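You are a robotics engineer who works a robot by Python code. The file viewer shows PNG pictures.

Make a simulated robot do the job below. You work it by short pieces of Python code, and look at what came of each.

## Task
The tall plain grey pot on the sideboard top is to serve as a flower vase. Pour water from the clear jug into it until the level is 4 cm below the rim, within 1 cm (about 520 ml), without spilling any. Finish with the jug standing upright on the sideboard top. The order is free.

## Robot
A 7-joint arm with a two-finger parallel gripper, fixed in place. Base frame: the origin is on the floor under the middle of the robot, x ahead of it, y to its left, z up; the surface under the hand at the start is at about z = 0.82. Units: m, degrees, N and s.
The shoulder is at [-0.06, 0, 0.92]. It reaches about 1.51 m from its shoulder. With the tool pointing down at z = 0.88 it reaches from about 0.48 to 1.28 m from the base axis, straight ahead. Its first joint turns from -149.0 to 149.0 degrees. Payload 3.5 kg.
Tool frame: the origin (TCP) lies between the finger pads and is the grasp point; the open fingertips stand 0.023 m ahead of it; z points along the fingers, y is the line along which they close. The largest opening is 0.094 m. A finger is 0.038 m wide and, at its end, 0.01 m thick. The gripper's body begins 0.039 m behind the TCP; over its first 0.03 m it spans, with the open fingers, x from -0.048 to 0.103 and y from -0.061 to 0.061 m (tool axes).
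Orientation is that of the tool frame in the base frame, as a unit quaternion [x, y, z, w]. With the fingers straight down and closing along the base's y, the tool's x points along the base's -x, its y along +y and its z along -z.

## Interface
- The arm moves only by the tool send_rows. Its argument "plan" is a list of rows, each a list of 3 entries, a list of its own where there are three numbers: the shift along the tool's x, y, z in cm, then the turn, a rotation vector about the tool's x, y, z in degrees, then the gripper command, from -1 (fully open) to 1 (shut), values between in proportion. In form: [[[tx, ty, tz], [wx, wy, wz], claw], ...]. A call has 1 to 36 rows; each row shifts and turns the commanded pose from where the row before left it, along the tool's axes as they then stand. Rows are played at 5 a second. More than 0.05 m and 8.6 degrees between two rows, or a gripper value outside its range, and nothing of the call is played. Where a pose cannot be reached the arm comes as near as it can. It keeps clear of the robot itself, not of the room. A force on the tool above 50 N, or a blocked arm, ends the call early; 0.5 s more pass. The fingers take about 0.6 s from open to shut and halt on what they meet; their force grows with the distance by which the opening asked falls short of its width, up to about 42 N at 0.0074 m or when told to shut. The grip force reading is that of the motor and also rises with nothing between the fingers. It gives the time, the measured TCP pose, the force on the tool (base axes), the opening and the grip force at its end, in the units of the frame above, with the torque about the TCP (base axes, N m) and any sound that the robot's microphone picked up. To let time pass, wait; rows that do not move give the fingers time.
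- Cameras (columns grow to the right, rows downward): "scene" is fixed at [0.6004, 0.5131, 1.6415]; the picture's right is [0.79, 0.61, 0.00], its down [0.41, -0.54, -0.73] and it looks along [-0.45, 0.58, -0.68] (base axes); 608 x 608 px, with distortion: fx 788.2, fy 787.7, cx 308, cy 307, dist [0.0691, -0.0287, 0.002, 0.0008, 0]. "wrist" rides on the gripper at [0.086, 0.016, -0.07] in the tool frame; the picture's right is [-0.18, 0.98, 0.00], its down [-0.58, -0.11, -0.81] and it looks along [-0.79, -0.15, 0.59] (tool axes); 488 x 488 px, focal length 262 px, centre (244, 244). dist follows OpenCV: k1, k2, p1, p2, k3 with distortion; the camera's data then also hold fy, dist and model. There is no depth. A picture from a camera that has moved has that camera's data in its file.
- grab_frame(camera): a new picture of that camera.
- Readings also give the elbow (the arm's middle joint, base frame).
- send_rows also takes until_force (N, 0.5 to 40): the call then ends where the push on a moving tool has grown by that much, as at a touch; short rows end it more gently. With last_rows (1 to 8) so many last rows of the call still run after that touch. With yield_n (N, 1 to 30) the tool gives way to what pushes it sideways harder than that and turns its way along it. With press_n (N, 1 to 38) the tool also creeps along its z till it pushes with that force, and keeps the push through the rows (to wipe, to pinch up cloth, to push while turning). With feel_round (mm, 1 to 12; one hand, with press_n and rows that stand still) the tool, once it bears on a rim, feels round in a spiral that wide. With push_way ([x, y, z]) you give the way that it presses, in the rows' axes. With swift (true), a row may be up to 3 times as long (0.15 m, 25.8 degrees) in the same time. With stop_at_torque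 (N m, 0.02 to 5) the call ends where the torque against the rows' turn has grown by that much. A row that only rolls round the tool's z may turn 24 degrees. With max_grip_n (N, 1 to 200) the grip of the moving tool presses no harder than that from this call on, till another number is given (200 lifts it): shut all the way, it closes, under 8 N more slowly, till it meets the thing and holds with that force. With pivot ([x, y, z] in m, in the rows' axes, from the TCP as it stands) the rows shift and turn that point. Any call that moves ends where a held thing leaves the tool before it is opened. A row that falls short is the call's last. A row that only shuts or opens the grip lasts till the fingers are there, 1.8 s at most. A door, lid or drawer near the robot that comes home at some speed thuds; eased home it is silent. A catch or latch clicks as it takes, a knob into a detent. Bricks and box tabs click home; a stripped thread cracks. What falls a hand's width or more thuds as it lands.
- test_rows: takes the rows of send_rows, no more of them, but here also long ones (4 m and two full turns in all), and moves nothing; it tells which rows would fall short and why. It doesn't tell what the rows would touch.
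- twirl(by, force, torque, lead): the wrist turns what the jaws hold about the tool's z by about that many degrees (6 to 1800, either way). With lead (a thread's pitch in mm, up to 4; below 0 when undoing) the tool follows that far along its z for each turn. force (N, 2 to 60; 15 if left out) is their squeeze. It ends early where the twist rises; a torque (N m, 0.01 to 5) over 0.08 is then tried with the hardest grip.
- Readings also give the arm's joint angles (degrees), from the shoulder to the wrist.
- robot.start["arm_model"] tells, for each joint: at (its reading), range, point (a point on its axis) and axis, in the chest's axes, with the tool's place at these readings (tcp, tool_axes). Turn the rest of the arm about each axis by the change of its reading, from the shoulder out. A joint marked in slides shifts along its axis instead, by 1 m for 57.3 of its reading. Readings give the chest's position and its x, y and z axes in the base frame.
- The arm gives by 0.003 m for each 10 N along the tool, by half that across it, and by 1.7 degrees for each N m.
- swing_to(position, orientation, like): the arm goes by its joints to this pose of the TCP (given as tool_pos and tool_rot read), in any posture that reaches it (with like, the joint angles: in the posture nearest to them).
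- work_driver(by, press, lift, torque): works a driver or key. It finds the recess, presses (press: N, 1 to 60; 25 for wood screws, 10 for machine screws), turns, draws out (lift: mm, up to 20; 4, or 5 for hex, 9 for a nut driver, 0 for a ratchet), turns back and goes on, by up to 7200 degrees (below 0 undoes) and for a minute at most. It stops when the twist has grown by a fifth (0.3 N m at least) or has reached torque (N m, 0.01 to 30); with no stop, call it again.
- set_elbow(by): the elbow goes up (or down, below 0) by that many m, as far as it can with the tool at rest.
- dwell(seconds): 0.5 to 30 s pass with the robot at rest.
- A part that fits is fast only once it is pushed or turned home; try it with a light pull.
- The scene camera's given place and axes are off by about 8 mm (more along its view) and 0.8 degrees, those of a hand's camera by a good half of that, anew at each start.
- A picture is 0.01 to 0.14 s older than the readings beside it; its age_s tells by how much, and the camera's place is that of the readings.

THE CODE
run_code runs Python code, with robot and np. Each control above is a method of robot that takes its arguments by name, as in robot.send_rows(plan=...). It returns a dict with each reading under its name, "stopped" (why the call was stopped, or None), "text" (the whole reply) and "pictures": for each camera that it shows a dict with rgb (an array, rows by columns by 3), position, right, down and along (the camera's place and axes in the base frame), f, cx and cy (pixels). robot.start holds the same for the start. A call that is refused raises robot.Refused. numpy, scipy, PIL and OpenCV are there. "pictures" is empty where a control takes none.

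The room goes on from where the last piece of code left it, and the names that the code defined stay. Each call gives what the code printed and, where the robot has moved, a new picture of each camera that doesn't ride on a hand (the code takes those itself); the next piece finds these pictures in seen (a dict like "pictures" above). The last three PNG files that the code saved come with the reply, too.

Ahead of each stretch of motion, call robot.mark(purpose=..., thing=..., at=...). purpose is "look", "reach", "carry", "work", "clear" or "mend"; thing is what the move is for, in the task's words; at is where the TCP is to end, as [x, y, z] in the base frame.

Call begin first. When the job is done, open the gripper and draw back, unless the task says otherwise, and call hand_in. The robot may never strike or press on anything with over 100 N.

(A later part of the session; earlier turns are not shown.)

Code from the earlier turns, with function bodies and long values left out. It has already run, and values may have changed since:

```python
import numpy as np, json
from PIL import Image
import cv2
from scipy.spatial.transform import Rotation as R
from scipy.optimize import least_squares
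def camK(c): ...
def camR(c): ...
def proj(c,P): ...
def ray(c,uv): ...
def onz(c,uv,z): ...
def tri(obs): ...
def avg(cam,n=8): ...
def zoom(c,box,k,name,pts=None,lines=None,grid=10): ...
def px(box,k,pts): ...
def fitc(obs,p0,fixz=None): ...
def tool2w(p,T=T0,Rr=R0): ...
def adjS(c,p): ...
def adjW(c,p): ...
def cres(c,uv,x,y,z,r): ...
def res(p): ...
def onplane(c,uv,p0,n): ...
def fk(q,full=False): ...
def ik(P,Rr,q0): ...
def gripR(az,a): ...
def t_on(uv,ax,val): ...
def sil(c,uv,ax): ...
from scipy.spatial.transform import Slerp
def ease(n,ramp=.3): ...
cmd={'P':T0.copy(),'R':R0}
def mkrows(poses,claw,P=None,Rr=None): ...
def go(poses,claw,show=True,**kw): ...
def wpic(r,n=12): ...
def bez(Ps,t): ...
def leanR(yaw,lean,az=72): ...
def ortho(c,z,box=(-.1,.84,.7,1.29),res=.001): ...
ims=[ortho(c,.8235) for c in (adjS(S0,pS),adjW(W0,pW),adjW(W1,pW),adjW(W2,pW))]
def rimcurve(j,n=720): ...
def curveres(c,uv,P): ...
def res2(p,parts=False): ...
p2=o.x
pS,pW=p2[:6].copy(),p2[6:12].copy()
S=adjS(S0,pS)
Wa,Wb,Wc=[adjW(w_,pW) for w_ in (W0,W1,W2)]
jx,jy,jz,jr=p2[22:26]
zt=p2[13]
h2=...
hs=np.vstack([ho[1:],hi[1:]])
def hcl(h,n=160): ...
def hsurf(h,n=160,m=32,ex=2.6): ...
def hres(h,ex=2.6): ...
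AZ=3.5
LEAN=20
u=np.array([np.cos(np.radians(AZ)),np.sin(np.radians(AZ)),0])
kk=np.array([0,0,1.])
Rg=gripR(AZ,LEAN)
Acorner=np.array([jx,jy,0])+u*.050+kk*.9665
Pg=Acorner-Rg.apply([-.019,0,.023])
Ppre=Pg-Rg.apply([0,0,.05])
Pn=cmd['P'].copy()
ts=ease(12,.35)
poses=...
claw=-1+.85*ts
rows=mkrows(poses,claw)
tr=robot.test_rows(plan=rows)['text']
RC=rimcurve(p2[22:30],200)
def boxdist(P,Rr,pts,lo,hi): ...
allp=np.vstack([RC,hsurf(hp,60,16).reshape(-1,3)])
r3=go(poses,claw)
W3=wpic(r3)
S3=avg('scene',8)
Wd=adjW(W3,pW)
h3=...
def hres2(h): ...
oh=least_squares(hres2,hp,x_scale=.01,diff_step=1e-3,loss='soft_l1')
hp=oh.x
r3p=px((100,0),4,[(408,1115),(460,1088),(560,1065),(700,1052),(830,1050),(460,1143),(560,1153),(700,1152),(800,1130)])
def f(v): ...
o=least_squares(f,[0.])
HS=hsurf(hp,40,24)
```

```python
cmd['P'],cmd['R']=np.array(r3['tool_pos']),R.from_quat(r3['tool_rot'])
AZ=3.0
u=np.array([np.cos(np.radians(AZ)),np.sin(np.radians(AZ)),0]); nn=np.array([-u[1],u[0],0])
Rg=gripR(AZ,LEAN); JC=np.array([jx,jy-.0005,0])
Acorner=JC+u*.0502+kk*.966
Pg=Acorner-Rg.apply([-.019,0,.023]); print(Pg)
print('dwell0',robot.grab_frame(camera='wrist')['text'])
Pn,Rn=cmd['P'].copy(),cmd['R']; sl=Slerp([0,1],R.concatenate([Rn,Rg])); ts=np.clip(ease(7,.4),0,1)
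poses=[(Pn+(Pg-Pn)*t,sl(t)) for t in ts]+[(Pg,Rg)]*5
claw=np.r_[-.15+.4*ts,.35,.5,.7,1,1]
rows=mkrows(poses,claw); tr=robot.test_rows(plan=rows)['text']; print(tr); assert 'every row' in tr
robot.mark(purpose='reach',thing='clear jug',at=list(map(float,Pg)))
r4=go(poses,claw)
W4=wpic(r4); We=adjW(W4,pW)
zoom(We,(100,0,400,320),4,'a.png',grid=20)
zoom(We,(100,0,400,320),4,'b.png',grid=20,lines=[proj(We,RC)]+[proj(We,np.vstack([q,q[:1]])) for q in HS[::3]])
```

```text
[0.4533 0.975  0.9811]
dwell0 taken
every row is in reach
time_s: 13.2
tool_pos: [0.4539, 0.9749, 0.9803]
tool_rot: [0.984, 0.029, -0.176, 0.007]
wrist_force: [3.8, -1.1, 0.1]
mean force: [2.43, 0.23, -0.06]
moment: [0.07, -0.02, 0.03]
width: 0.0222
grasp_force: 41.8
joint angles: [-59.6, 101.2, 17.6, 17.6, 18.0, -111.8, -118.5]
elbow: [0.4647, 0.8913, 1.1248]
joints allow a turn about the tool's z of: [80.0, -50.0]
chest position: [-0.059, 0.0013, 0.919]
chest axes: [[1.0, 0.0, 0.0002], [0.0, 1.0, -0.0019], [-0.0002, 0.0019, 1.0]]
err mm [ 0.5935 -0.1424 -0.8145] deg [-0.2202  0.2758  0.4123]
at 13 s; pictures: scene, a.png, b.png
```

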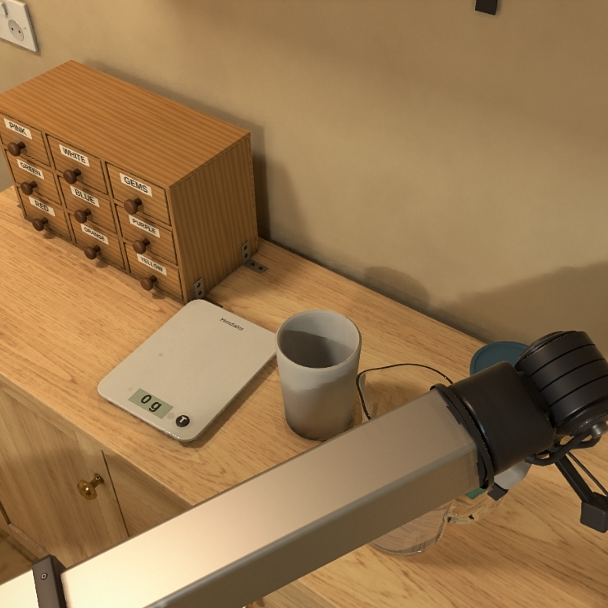

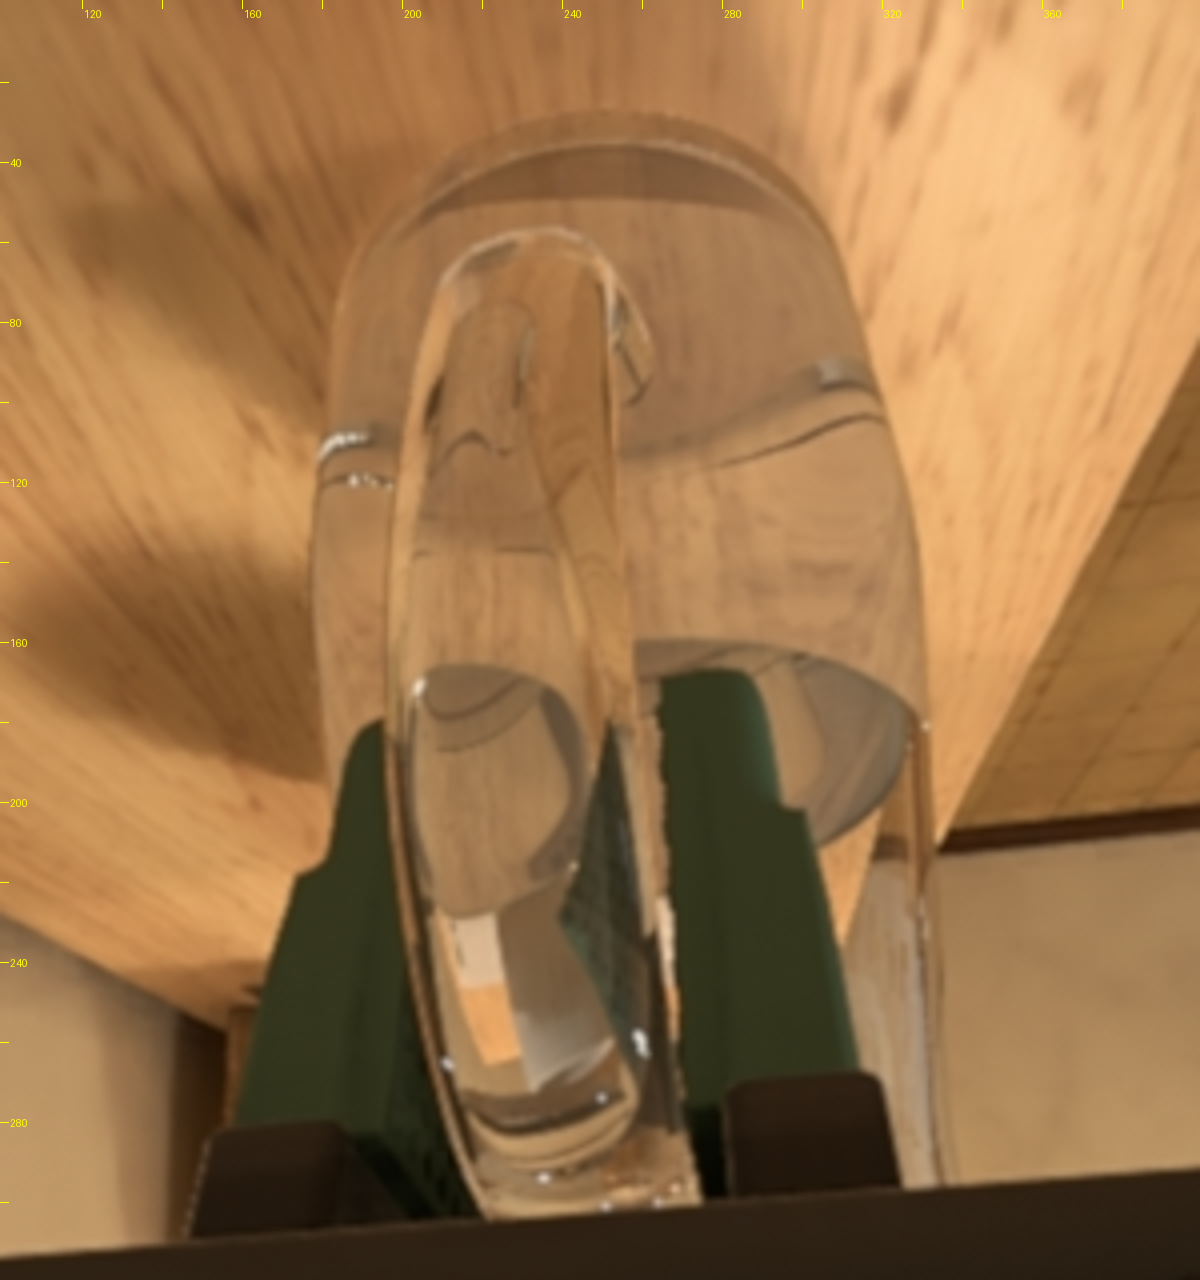

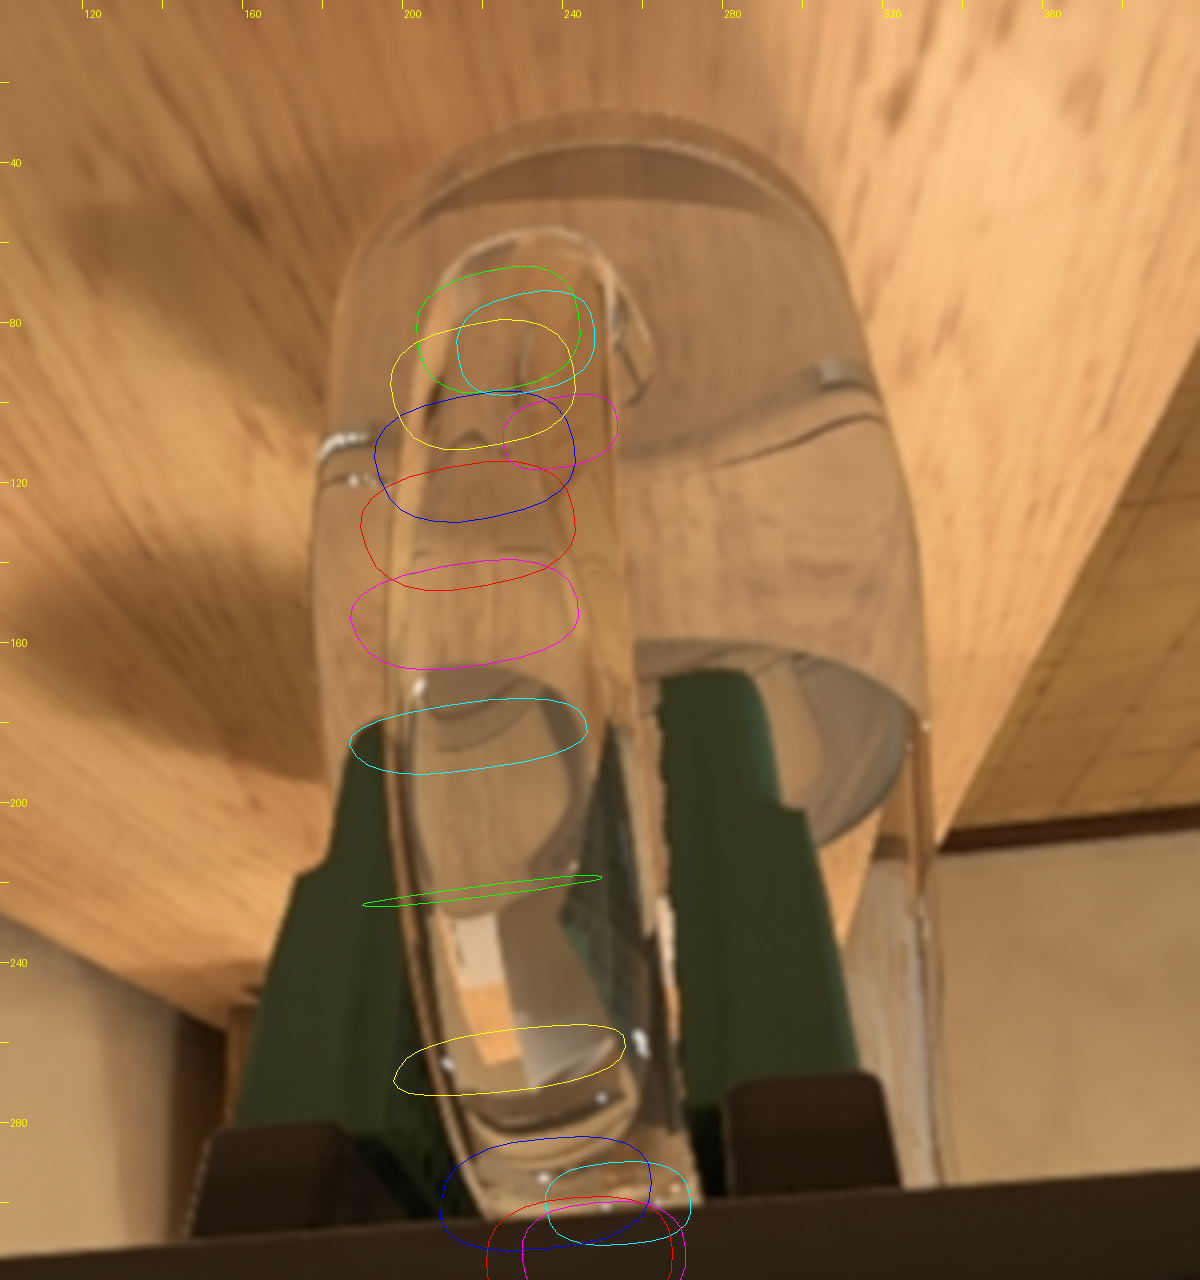

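```python
Pg_m,Rg_m=np.array(r4['tool_pos']),R.from_quat(r4['tool_rot'])
poses=[(Pg+kk*.032*t,Rg) for t in ease(7,.45)]
rows=mkrows(poses,1); tr=robot.test_rows(plan=rows)['text']; print(tr); assert 'every row' in tr
robot.mark(purpose='carry',thing='clear jug',at=list(map(float,poses[-1][0])))
r5=go(poses,1)
W5a=wpic(r5,4)
d5=robot.dwell(seconds=3); print(d5['text'])
W5=wpic(d5)
zoom(W5,(100,0,400,320),4,'a.png',grid=20)
mix=np.dstack([cv2.cvtColor(W4['rgb'],cv2.COLOR_RGB2GRAY),cv2.cvtColor(W5['rgb'],cv2.COLOR_RGB2GRAY),cv2.cvtColor(W5['rgb'],cv2.COLOR_RGB2GRAY)])
zoom({'rgb':mix},(100,0,400,320),4,'b.png',grid=20)
```

```text
every row is in reach
time_s: 15.0
tool_pos: [0.4538, 0.9759, 1.0146]
tool_rot: [0.984, 0.028, -0.174, 0.004]
wrist_force: [5.2, -0.1, -2.7]
moment: [0.02, -0.1, -0.01]
width: 0.0321
grasp_force: 0.6
joint angles: [-59.6, 102.9, 17.8, 17.8, 18.0, -113.0, -118.1]
elbow: [0.4626, 0.8937, 1.1589]
joints allow a turn about the tool's z of: [80.0, -50.0]
chest position: [-0.0589, 0.0014, 0.919]
chest axes: [[1.0, -0.0001, 0.0002], [0.0001, 1.0, -0.0019], [-0.0002, 0.0019, 1.0]]
err mm [0.4935 0.8576 1.4855] deg [0.1043 0.0585 0.2409]
time_s: 18.1
tool_pos: [0.4537, 0.976, 1.0146]
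tool_rot: [0.985, 0.028, -0.172, 0.005]
wrist_force: [4.8, -0.6, -0.8]
mean force: [4.23, 0.06, 0.08]
moment: [-0.07, -0.12, 0.01]
width: 0.031
grasp_force: 41.8
joint angles: [-59.6, 102.9, 17.8, 17.8, 18.0, -113.0, -118.1]
elbow: [0.4626, 0.8937, 1.1589]
chest position: [-0.059, 0.0014, 0.919]
chest axes: [[1.0, 0.0, 0.0002], [0.0, 1.0, -0.0019], [-0.0002, 0.0019, 1.0]]
at 18 s; pictures: scene, a.png, b.png
```

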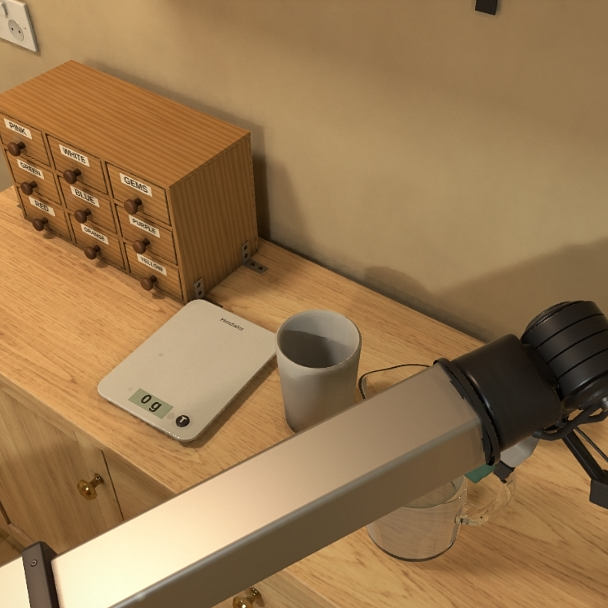

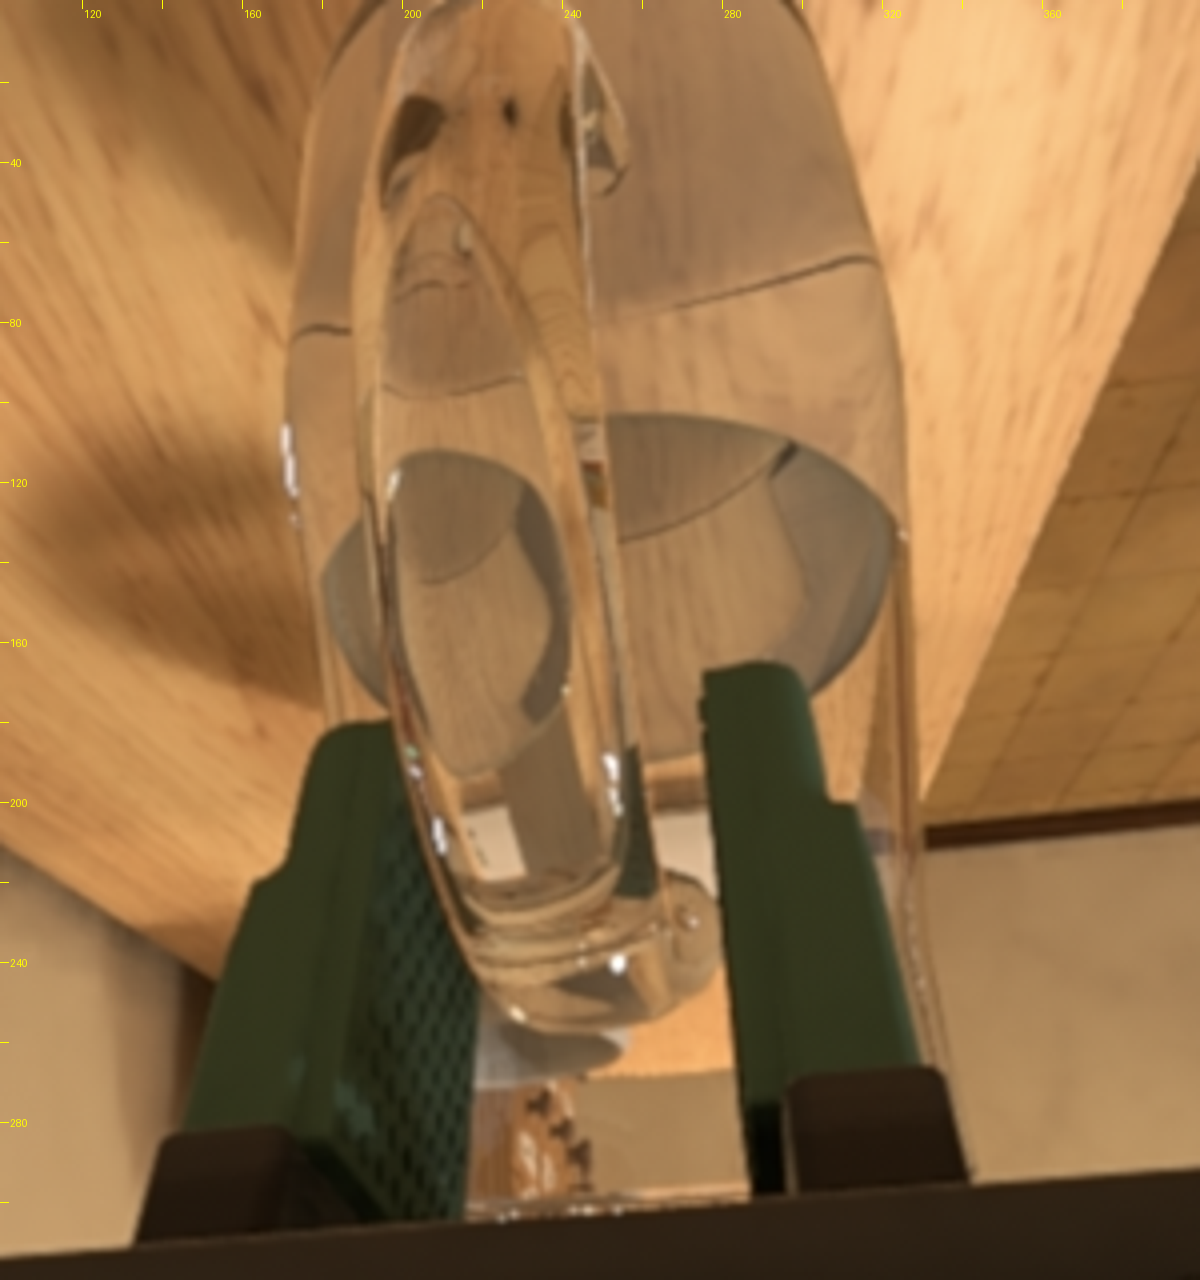

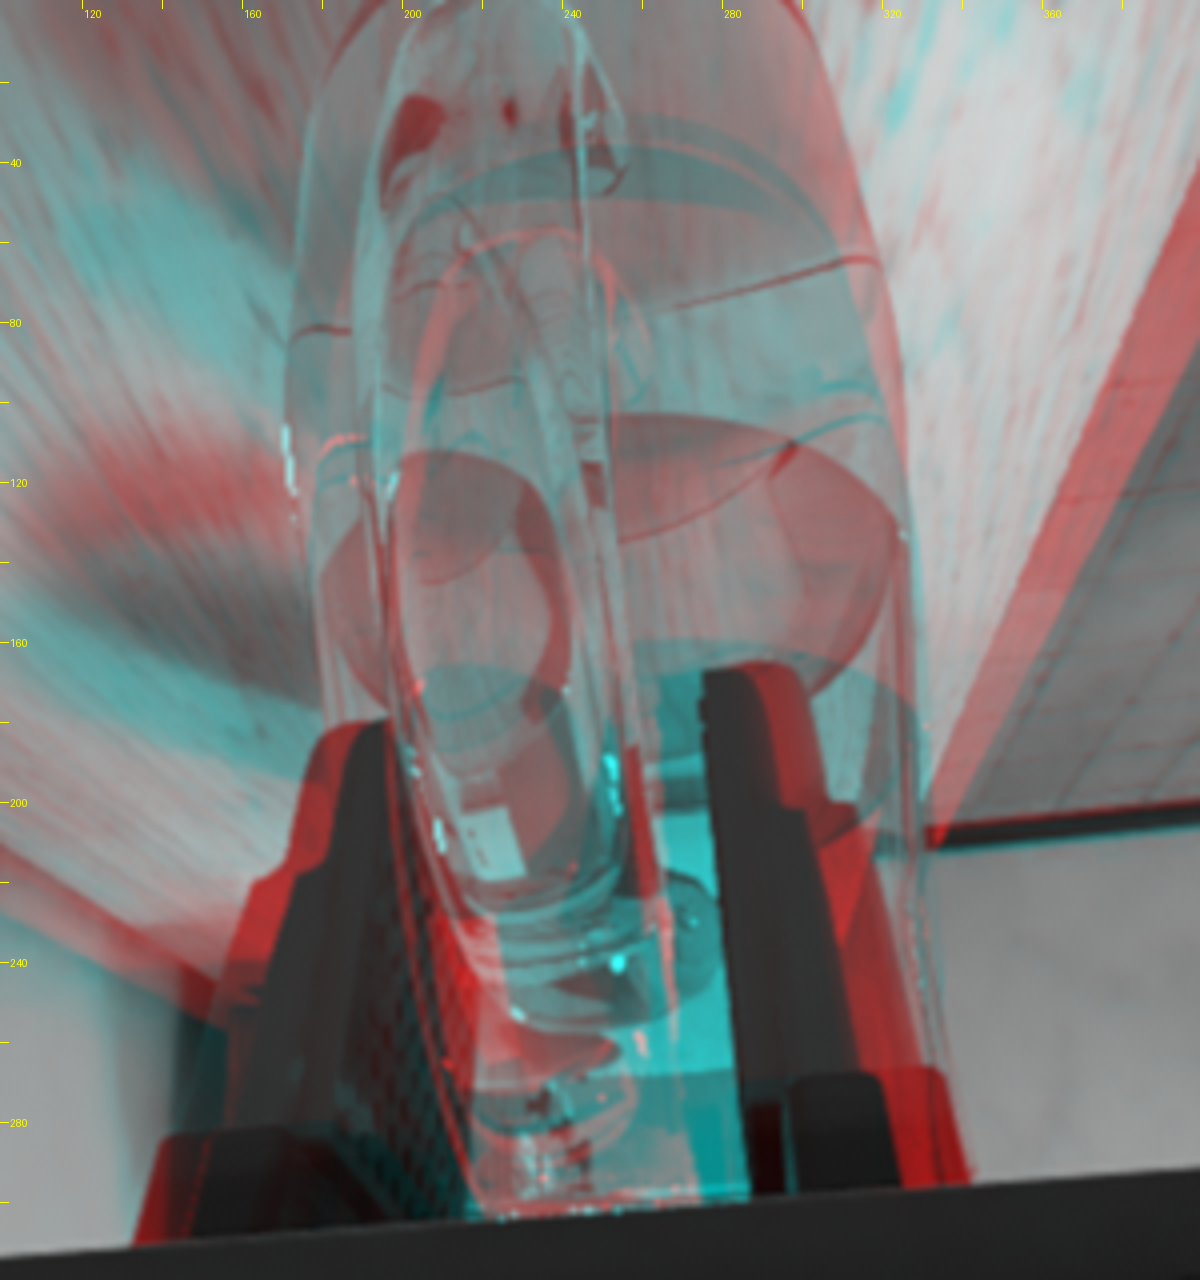

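```python
print(r5['stopped'], [k for k in r5.keys()]); print(r5['pictures'].keys())
S5=avg('scene',8)
S4=r4['pictures']['scene']; S5a=r5['pictures']['scene']
print(S4['age_s'],S5a['age_s'])
box=(340,340,540,580)
ims=[np.array(Image.fromarray(c['rgb']).crop(box).resize((500,600),Image.BICUBIC)) for c in (S3,S4,S5a,S5)]
Image.fromarray(np.vstack([np.hstack(ims[:2]),np.hstack(ims[2:])])).save('a.png')
zoom(W5a,(100,0,400,320),4,'b.png',grid=20)
zoom(S5,(340,340,540,580),5,'c.png',lines=[proj(S,RC)])
```

```text
None ['stopped', 'text', 'time_s', 'tool_pos', 'tool_rot', 'wrist_force', 'moment', 'width', 'grasp_force', 'joint angles', 'elbow', "joints allow a turn about the tool's z of", 'chest position', 'chest axes', 'pictures']
dict_keys([])
Traceback (most recent call last):
  File "code20", line 4, in <module>
    S4=r4['pictures']['scene']; S5a=r5['pictures']['scene']
       ~~~~~~~~~~~~~~^^^^^^^^^
KeyError: 'scene'
at 18 s; pictures: none, as the robot has not moved
```

```python
zoom(W5a,(100,0,400,320),4,'b.png',grid=20)
zoom(S5,(340,340,540,580),5,'c.png',lines=[proj(S,RC),proj(S,np.c_[jx+.0556*np.cos(np.linspace(0,6.3,60)),jy+.0556*np.sin(np.linspace(0,6.3,60)),np.full(60,zt+.003)])])
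zoom(S3,(340,340,540,580),5,'a.png',lines=[proj(S,RC),proj(S,np.c_[jx+.0556*np.cos(np.linspace(0,6.3,60)),jy+.0556*np.sin(np.linspace(0,6.3,60)),np.full(60,zt+.003)])])
```

```text
at 18 s; pictures: b.png, c.png, a.png
```

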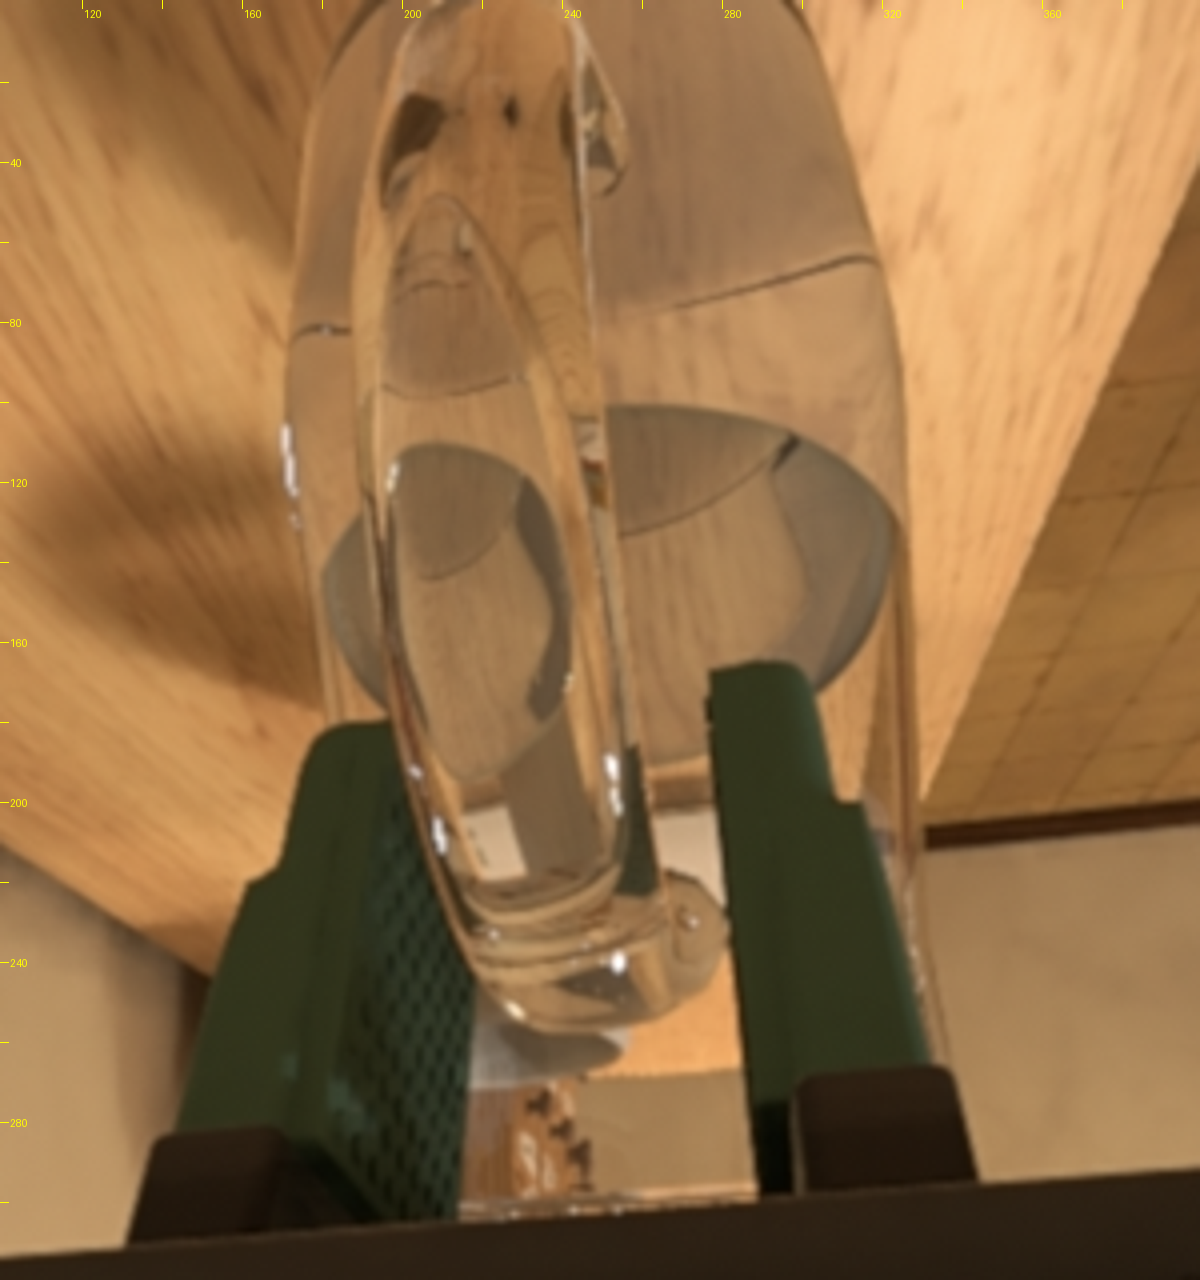

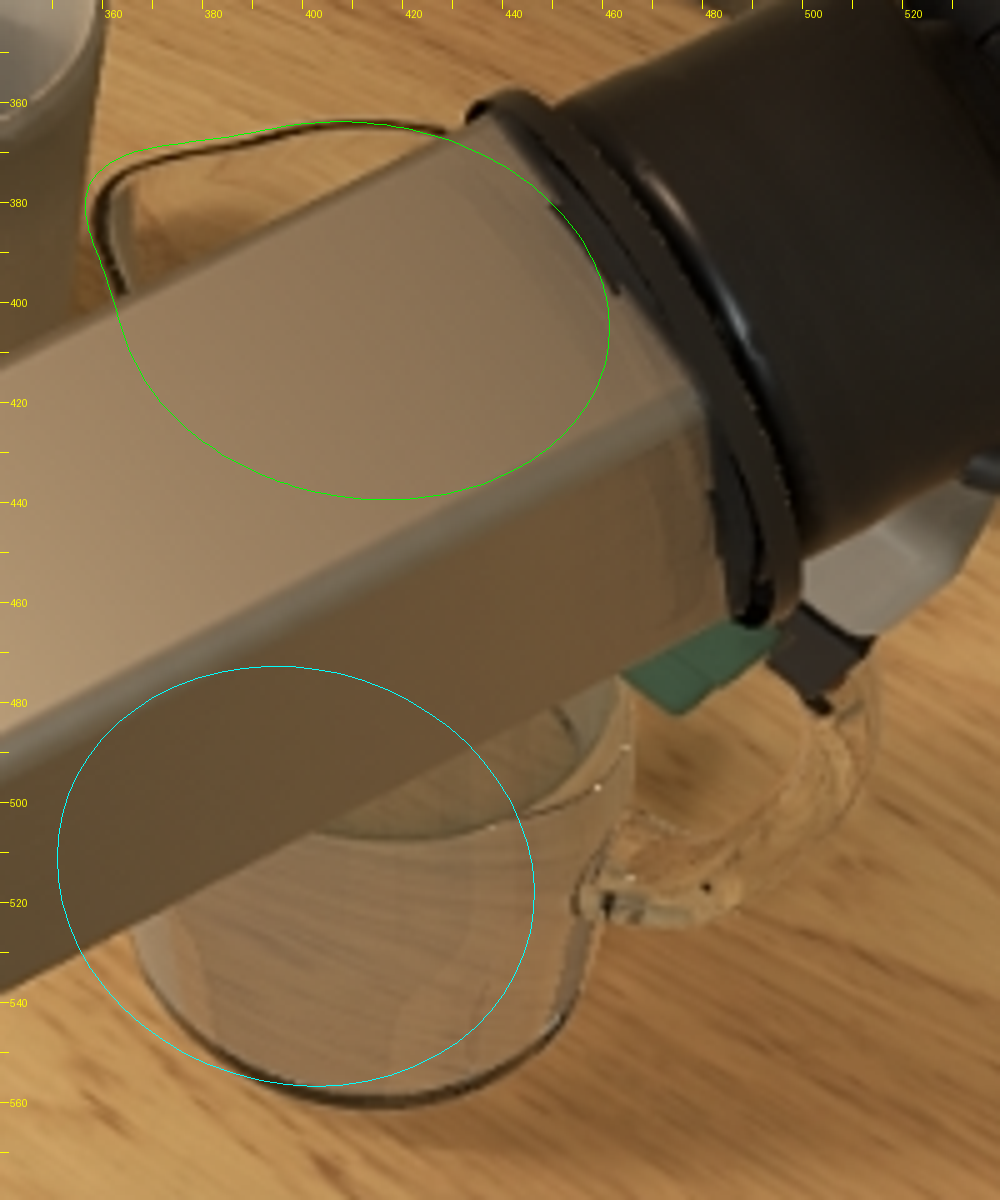

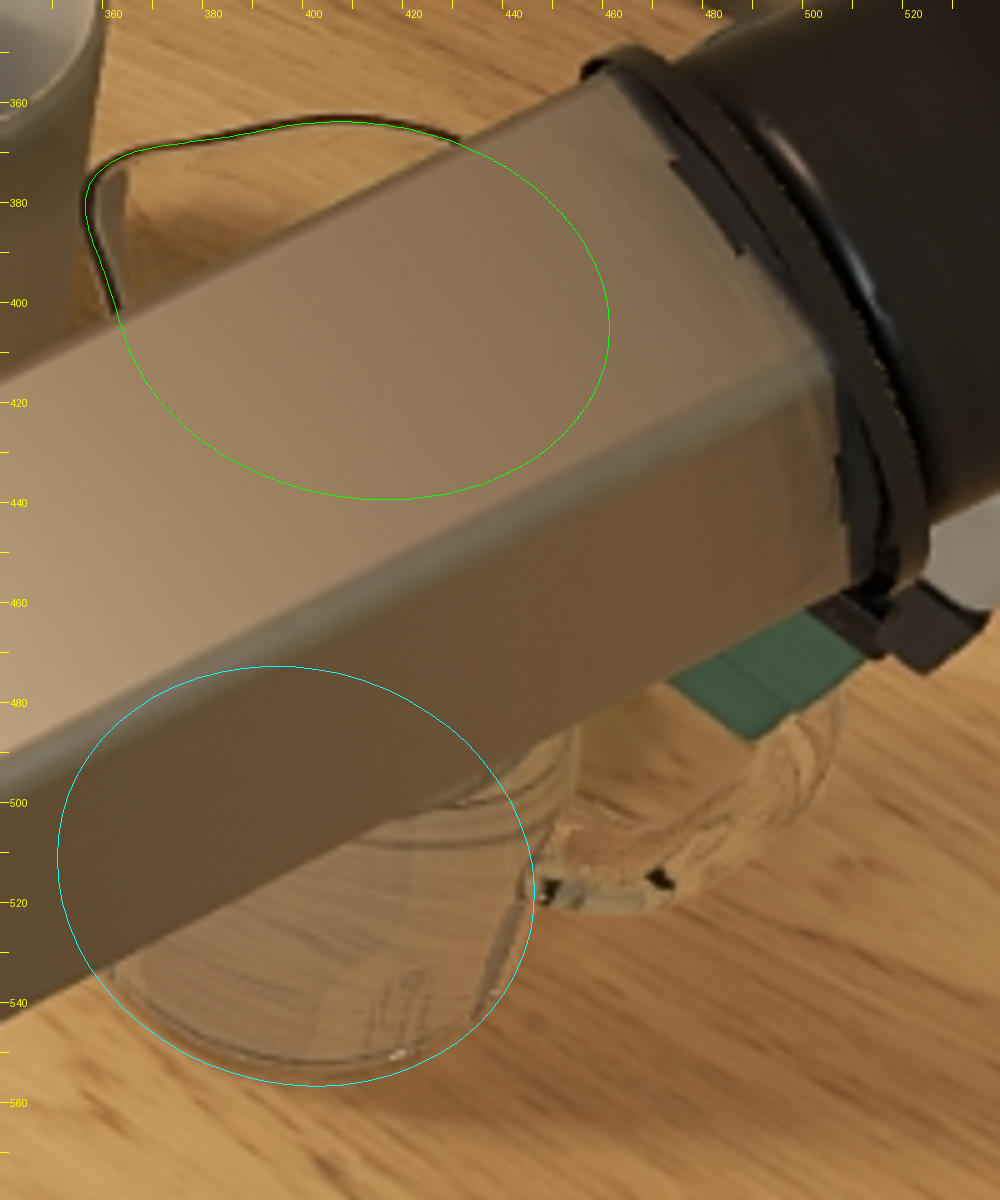

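```python
JO=np.array([jx,jy-.0003,zt]); RJ0=R.from_euler('z',3.0,degrees=True)
def toJ(P): return RJ0.inv().apply(P-JO)
jj=p2[22:30].copy(); rimJ=toJ(rimcurve(jj,400))
aa=np.linspace(0,2*np.pi,200)
def circ(r,z): return np.c_[r*np.cos(aa),r*np.sin(aa),np.full(len(aa),z)]
b0=px((335,345),6,[(170,1160),(230,1212),(320,1252),(410,1264),(500,1252),(560,1225)])
ob=least_squares(lambda v:curveres(S,b0,JO+circ(v[0],.002)),[.052]); rb=ob.x[0]; print('rb',rb,ob.fun)
rim5=px((340,340),5,[(440,132),(400,126),(350,126),(300,133),(250,144),(200,153),(150,166),(115,186),(101,215),(106,250),(122,292)])
bot5=px((340,340),5,[(160,1008),(200,1052),(260,1088),(330,1107),(400,1110),(470,1095),(530,1062),(570,1020)])
def jpose(v): return JO+np.array(v[:3]), R.from_rotvec(v[3:6])*RJ0
def f(v):
    O,Rj=jpose(v); B_=O+Rj.apply(circ(rb,.002))
    return np.r_[curveres(S,rim5,O+Rj.apply(rimJ))/.3,curveres(S,bot5,B_)/.5,((O+Rj.apply(circ(rb-.002,0)))[:,2].min()-zt)/.0005,v[3]/.02,v[5]/.03]
o=least_squares(f,[.018,0,.004,0,-.08,0],x_scale=.01); print(o.x[:3],np.degrees(o.x[3:]),np.round(o.fun,1))
```

```text
rb 0.05324623649093846 [-0.0506  0.058   0.2999  0.3342 -0.1565 -0.4413]
[ 0.0183 -0.0009  0.0037] [-0.4044 -3.9905  1.3415] [-0.6 -0.6 -0.1  0.1 -0.2 -0.6  0.5  1.   0.9 -0.2 -1.4 -1.3 -1.1 -0.2  1.   1.1  0.5 -0.3 -1.3  0.2 -0.4  0.8]
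at 18 s; pictures: none, as the robot has not moved
```

```python
Pn=cmd['P'].copy(); ts=ease(9,.45)
poses=[(Pn+(u*.021-kk*.010)*t,Rg) for t in ts]
claw=np.minimum(.25,.25-.12*ts)
rows=mkrows(poses,claw); tr=robot.test_rows(plan=rows)['text']; print(tr); assert 'every row' in tr
robot.mark(purpose='mend',thing='clear jug',at=list(map(float,poses[-1][0])))
r6=go(poses,claw)
W6=wpic(r6); S6=avg('scene',8); Wf=adjW(W6,pW)
zoom(Wf,(100,0,400,320),4,'a.png',grid=20)
zoom(S6,(340,340,540,580),5,'c.png',lines=[proj(S,RC+[.0183,-.0009,0])])
```

```text
every row is in reach
time_s: 21.1
tool_pos: [0.4747, 0.9771, 1.0038]
tool_rot: [0.984, 0.027, -0.173, 0.006]
wrist_force: [0.1, 0.3, 0.5]
moment: [0.01, -0.03, 0.0]
width: 0.0403
grasp_force: 0.0
joint angles: [-58.8, 102.2, 18.1, 18.1, 17.8, -112.8, -119.1]
elbow: [0.4862, 0.8969, 1.1455]
joints allow a turn about the tool's z of: [80.0, -50.0]
chest position: [-0.0591, 0.0013, 0.919]
chest axes: [[1.0, 0.0, 0.0003], [0.0, 1.0, -0.0018], [-0.0003, 0.0018, 1.0]]
err mm [0.4223 0.9585 0.6855] deg [-0.1384 -0.0607  0.1684]
at 21 s; pictures: scene, a.png, c.png
```

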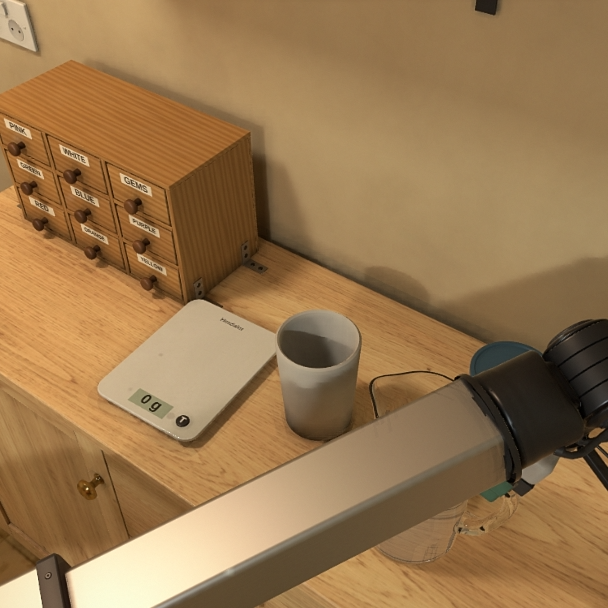

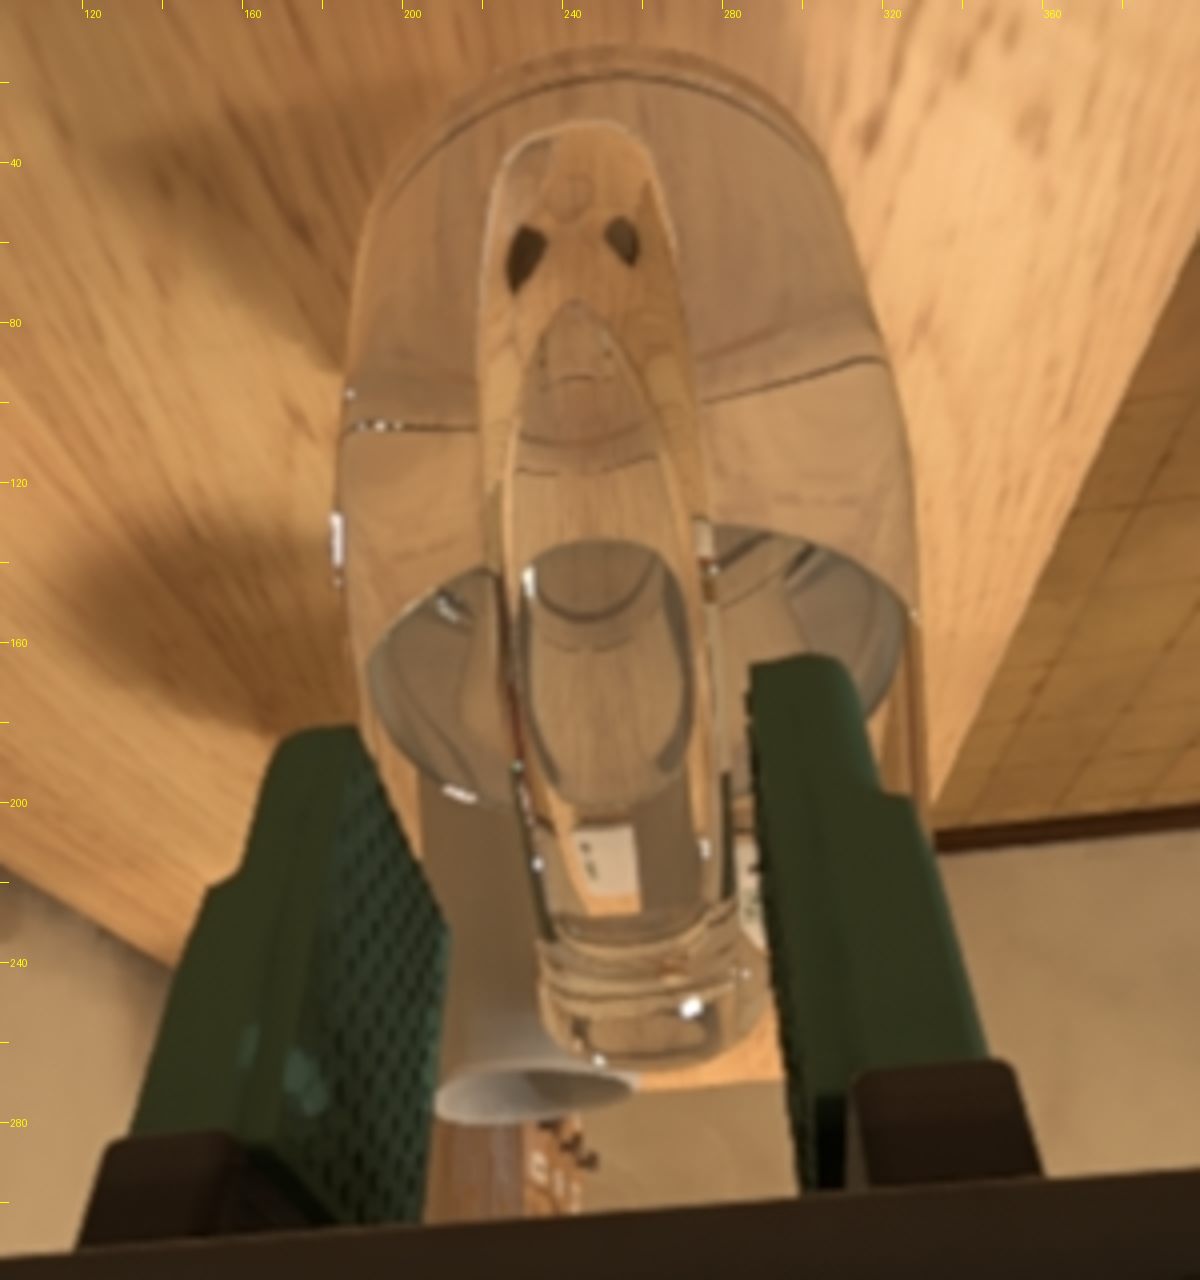

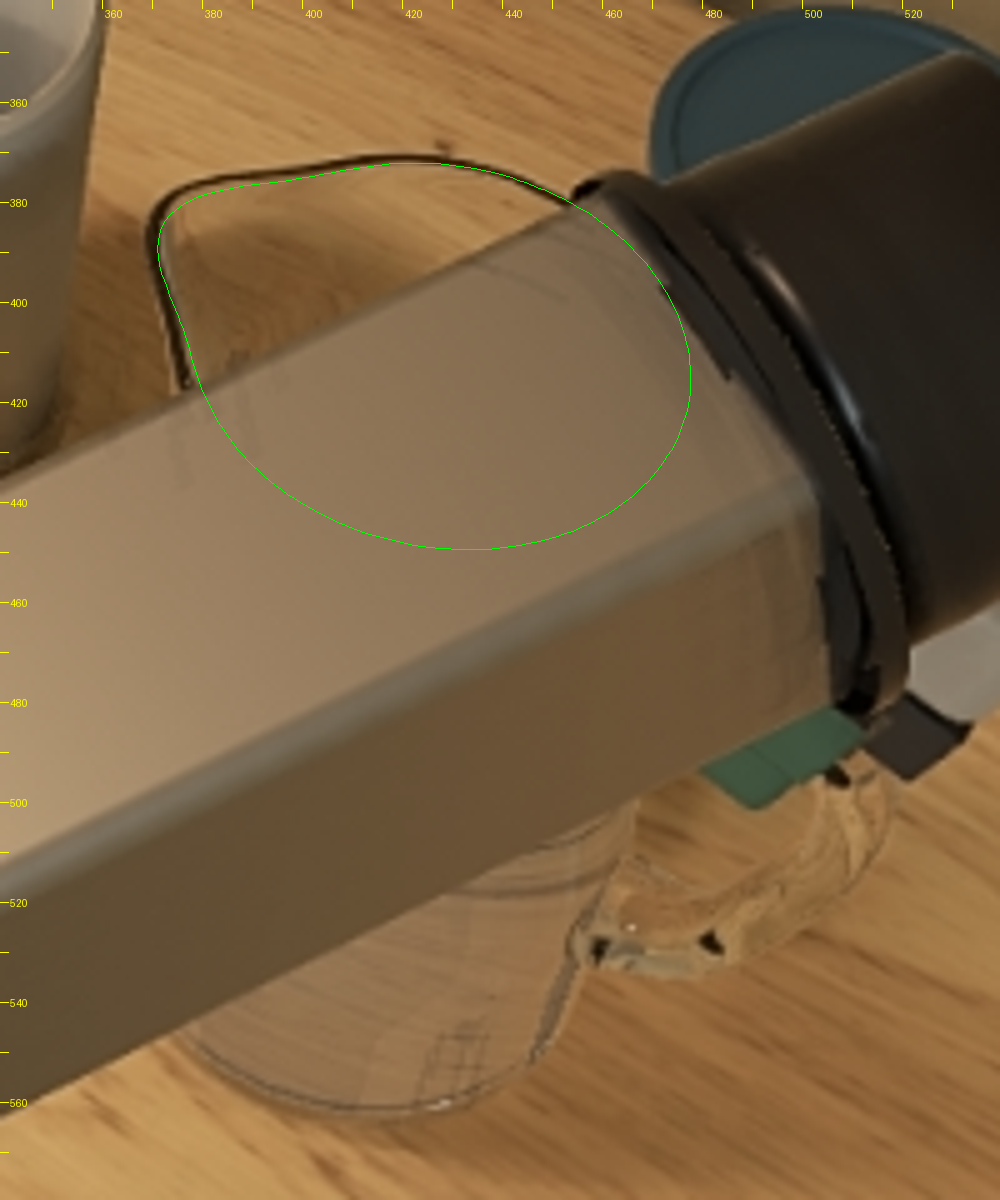

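```python
rim6=px((340,340),5,[(560,198),(500,171),(420,157),(350,162),(280,173),(220,180),(175,195),(153,222),(153,260),(168,320),(184,380)])
def f(v):
    O,Rj=jpose([v[0],v[1],0,0,0,v[2]]); return curveres(S,rim6,O+Rj.apply(rimJ))
o=least_squares(f,[.017,0,0],x_scale=.01); print('scene',o.x[:2],np.degrees(o.x[2]),np.round(o.fun,1))
# handle centre plane seen by the wrist: midpoints of left/right edges
def hmid(c,pairs,O,az):
    uu=np.array([np.cos(az),np.sin(az),0]); n_=np.array([-uu[1],uu[0],0]); cl=hcl(hp,400); C3=np.array([O[0],O[1],0])+cl[:,:1]*uu+cl[:,1:]*kk; C3=C3[40:260]; out=[]
    q=proj(c,C3)
    for y,xl,xr in pairs:
        m=px((100,0),4,[((xl+xr)/2,y)])[0]; i=np.argmin(abs(q[:,1]-m[1])); d=(C3[i]-c['position'])@c['along']
        out.append((cl[40+i,0],cl[40+i,1],-(m[0]-q[i,0])*d/c['f'],(xr-xl)/4*d/c['f']))
    return np.array(out).T
print('W3',hmid(Wd,[(300,441,622),(420,443,635),(560,458,648),(680,479,660),(750,496,668)],JO,np.radians(3)))
O6=JO+[o.x[0],o.x[1],0]; az6=np.radians(3)+o.x[2]
print('W6',hmid(Wf,[(260,483,679),(400,478,700),(520,485,712),(660,500,723),(780,514,732),(880,528,738)],O6,az6))
print('W6 sil',sil(Wf,px((100,0),4,[(352,270),(333,520),(345,650),(862,260),(908,440),(920,620),(930,780)]),O6[:2]).T)
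for nm,c,pts in (('W3',Wd,[(420,140),(500,62),(610,29),(720,57),(790,120)]),('W4',We,[(420,190),(500,138),(610,110),(720,130),(800,190)]),('W6',Wf,[(420,150),(510,72),(620,44),(730,68),(810,135)])):
    P=onz(c,px((100,0),4,pts),zt+.002); oo=least_squares(lambda v:np.hypot(P[:,0]-v[0],P[:,1]-v[1])-rb,[.38,.97]); print(nm,oo.x,oo.fun)
print(O6,np.degrees(az6))
```

```text
scene [ 0.0154 -0.0013] -1.9014786135410897 [-0.2 -0.4 -0.3  0.   0.1  0.1  0.2  0.4  0.3 -0.5 -0.6]
W3 [[ 0.1027  0.1039  0.1001  0.0935  0.0872]
 [ 0.9478  0.9672  0.9832  0.9941  1.0002]
 [-0.0004 -0.0005 -0.0004 -0.0004 -0.0004]
 [ 0.0217  0.0218  0.0214  0.0209  0.0205]]
W6 [[ 0.0997  0.1033  0.104   0.1014  0.0967  0.0903]
 [ 0.9374  0.9512  0.9659  0.9797  0.9897  0.9975]
 [-0.0039 -0.0044 -0.0044 -0.0043 -0.0042 -0.0039]
 [ 0.0209  0.0221  0.0216  0.0209  0.0207  0.0207]]
W6 sil [[0.0534 0.0572 0.0549 0.0588 0.0609 0.0573 0.0542]
 [0.8192 0.8866 0.9157 0.8389 0.8859 0.9236 0.9546]]
W3 [0.3788 0.9683] [-0.0005  0.0002  0.0005 -0.0002 -0.0003]
W4 [0.3809 0.9671] [-0.0003 -0.0002  0.0005  0.0003 -0.0005]
W6 [0.3945 0.966 ] [-0.0006  0.0003  0.0004 -0.     -0.0004]
[0.3929 0.97   0.8236] 1.0985213864589105
at 21 s; pictures: none, as the robot has not moved
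```

```python
AZ=-0.8
u=np.array([np.cos(np.radians(AZ)),np.sin(np.radians(AZ)),0]); nn=np.array([-u[1],u[0],0])
Rg=gripR(AZ,LEAN); JC=np.array([.3930,.9687,0])
Acorner=JC+u*.0503+kk*.9652
Pg=Acorner-Rg.apply([-.019,0,.023]); print(Pg)
cmd['P'],cmd['R']=np.array(r6['tool_pos']),R.from_quat(r6['tool_rot'])
Pn,Rn=cmd['P'].copy(),cmd['R']; sl=Slerp([0,1],R.concatenate([Rn,Rg])); ts=np.clip(ease(6,.4),0,1)
poses=[(bez([Pn,Pg-Rg.apply([0,0,.016]),Pg],t),sl(min(1,t*1.3))) for t in ts]+[(Pg,Rg)]*5
claw=np.r_[[.13]*6,.35,.5,.7,1,1]
rows=mkrows(poses,claw); tr=robot.test_rows(plan=rows)['text']; print(tr); assert 'every row' in tr
robot.mark(purpose='mend',thing='clear jug',at=list(map(float,Pg)))
r7=go(poses,claw)
W7=wpic(r7); S7=avg('scene',8)
zoom(W7,(100,0,400,320),4,'a.png',grid=20)
def overlay(a,b,name,box=(100,0,400,320),k=4):
    ga,gb=[cv2.cvtColor(c['rgb'],cv2.COLOR_RGB2GRAY) for c in (a,b)]
    zoom({'rgb':np.dstack([ga,gb,gb])},box,k,name,grid=20)
overlay(W4,W7,'b.png')
```

```text
[0.469  0.9676 0.9803]
every row is in reach
time_s: 23.9
tool_pos: [0.4694, 0.9664, 0.9792]
tool_rot: [0.984, -0.006, -0.176, -0.003]
wrist_force: [5.5, -1.2, -0.5]
mean force: [3.37, -0.11, -0.11]
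moment: [0.05, 0.05, -0.04]
width: 0.0222
grasp_force: 41.1
joint angles: [-58.6, 101.2, 17.5, 17.5, 18.7, -110.5, -115.6]
elbow: [0.4775, 0.8812, 1.1229]
joints allow a turn about the tool's z of: [80.0, -50.0]
chest position: [-0.059, 0.0013, 0.919]
chest axes: [[1.0, 0.0, 0.0002], [0.0, 1.0, -0.0018], [-0.0002, 0.0018, 1.0]]
err mm [ 0.3868 -1.2386 -1.1145] deg [0.2212 0.28   0.0629]
at 24 s; pictures: scene, a.png, b.png
```

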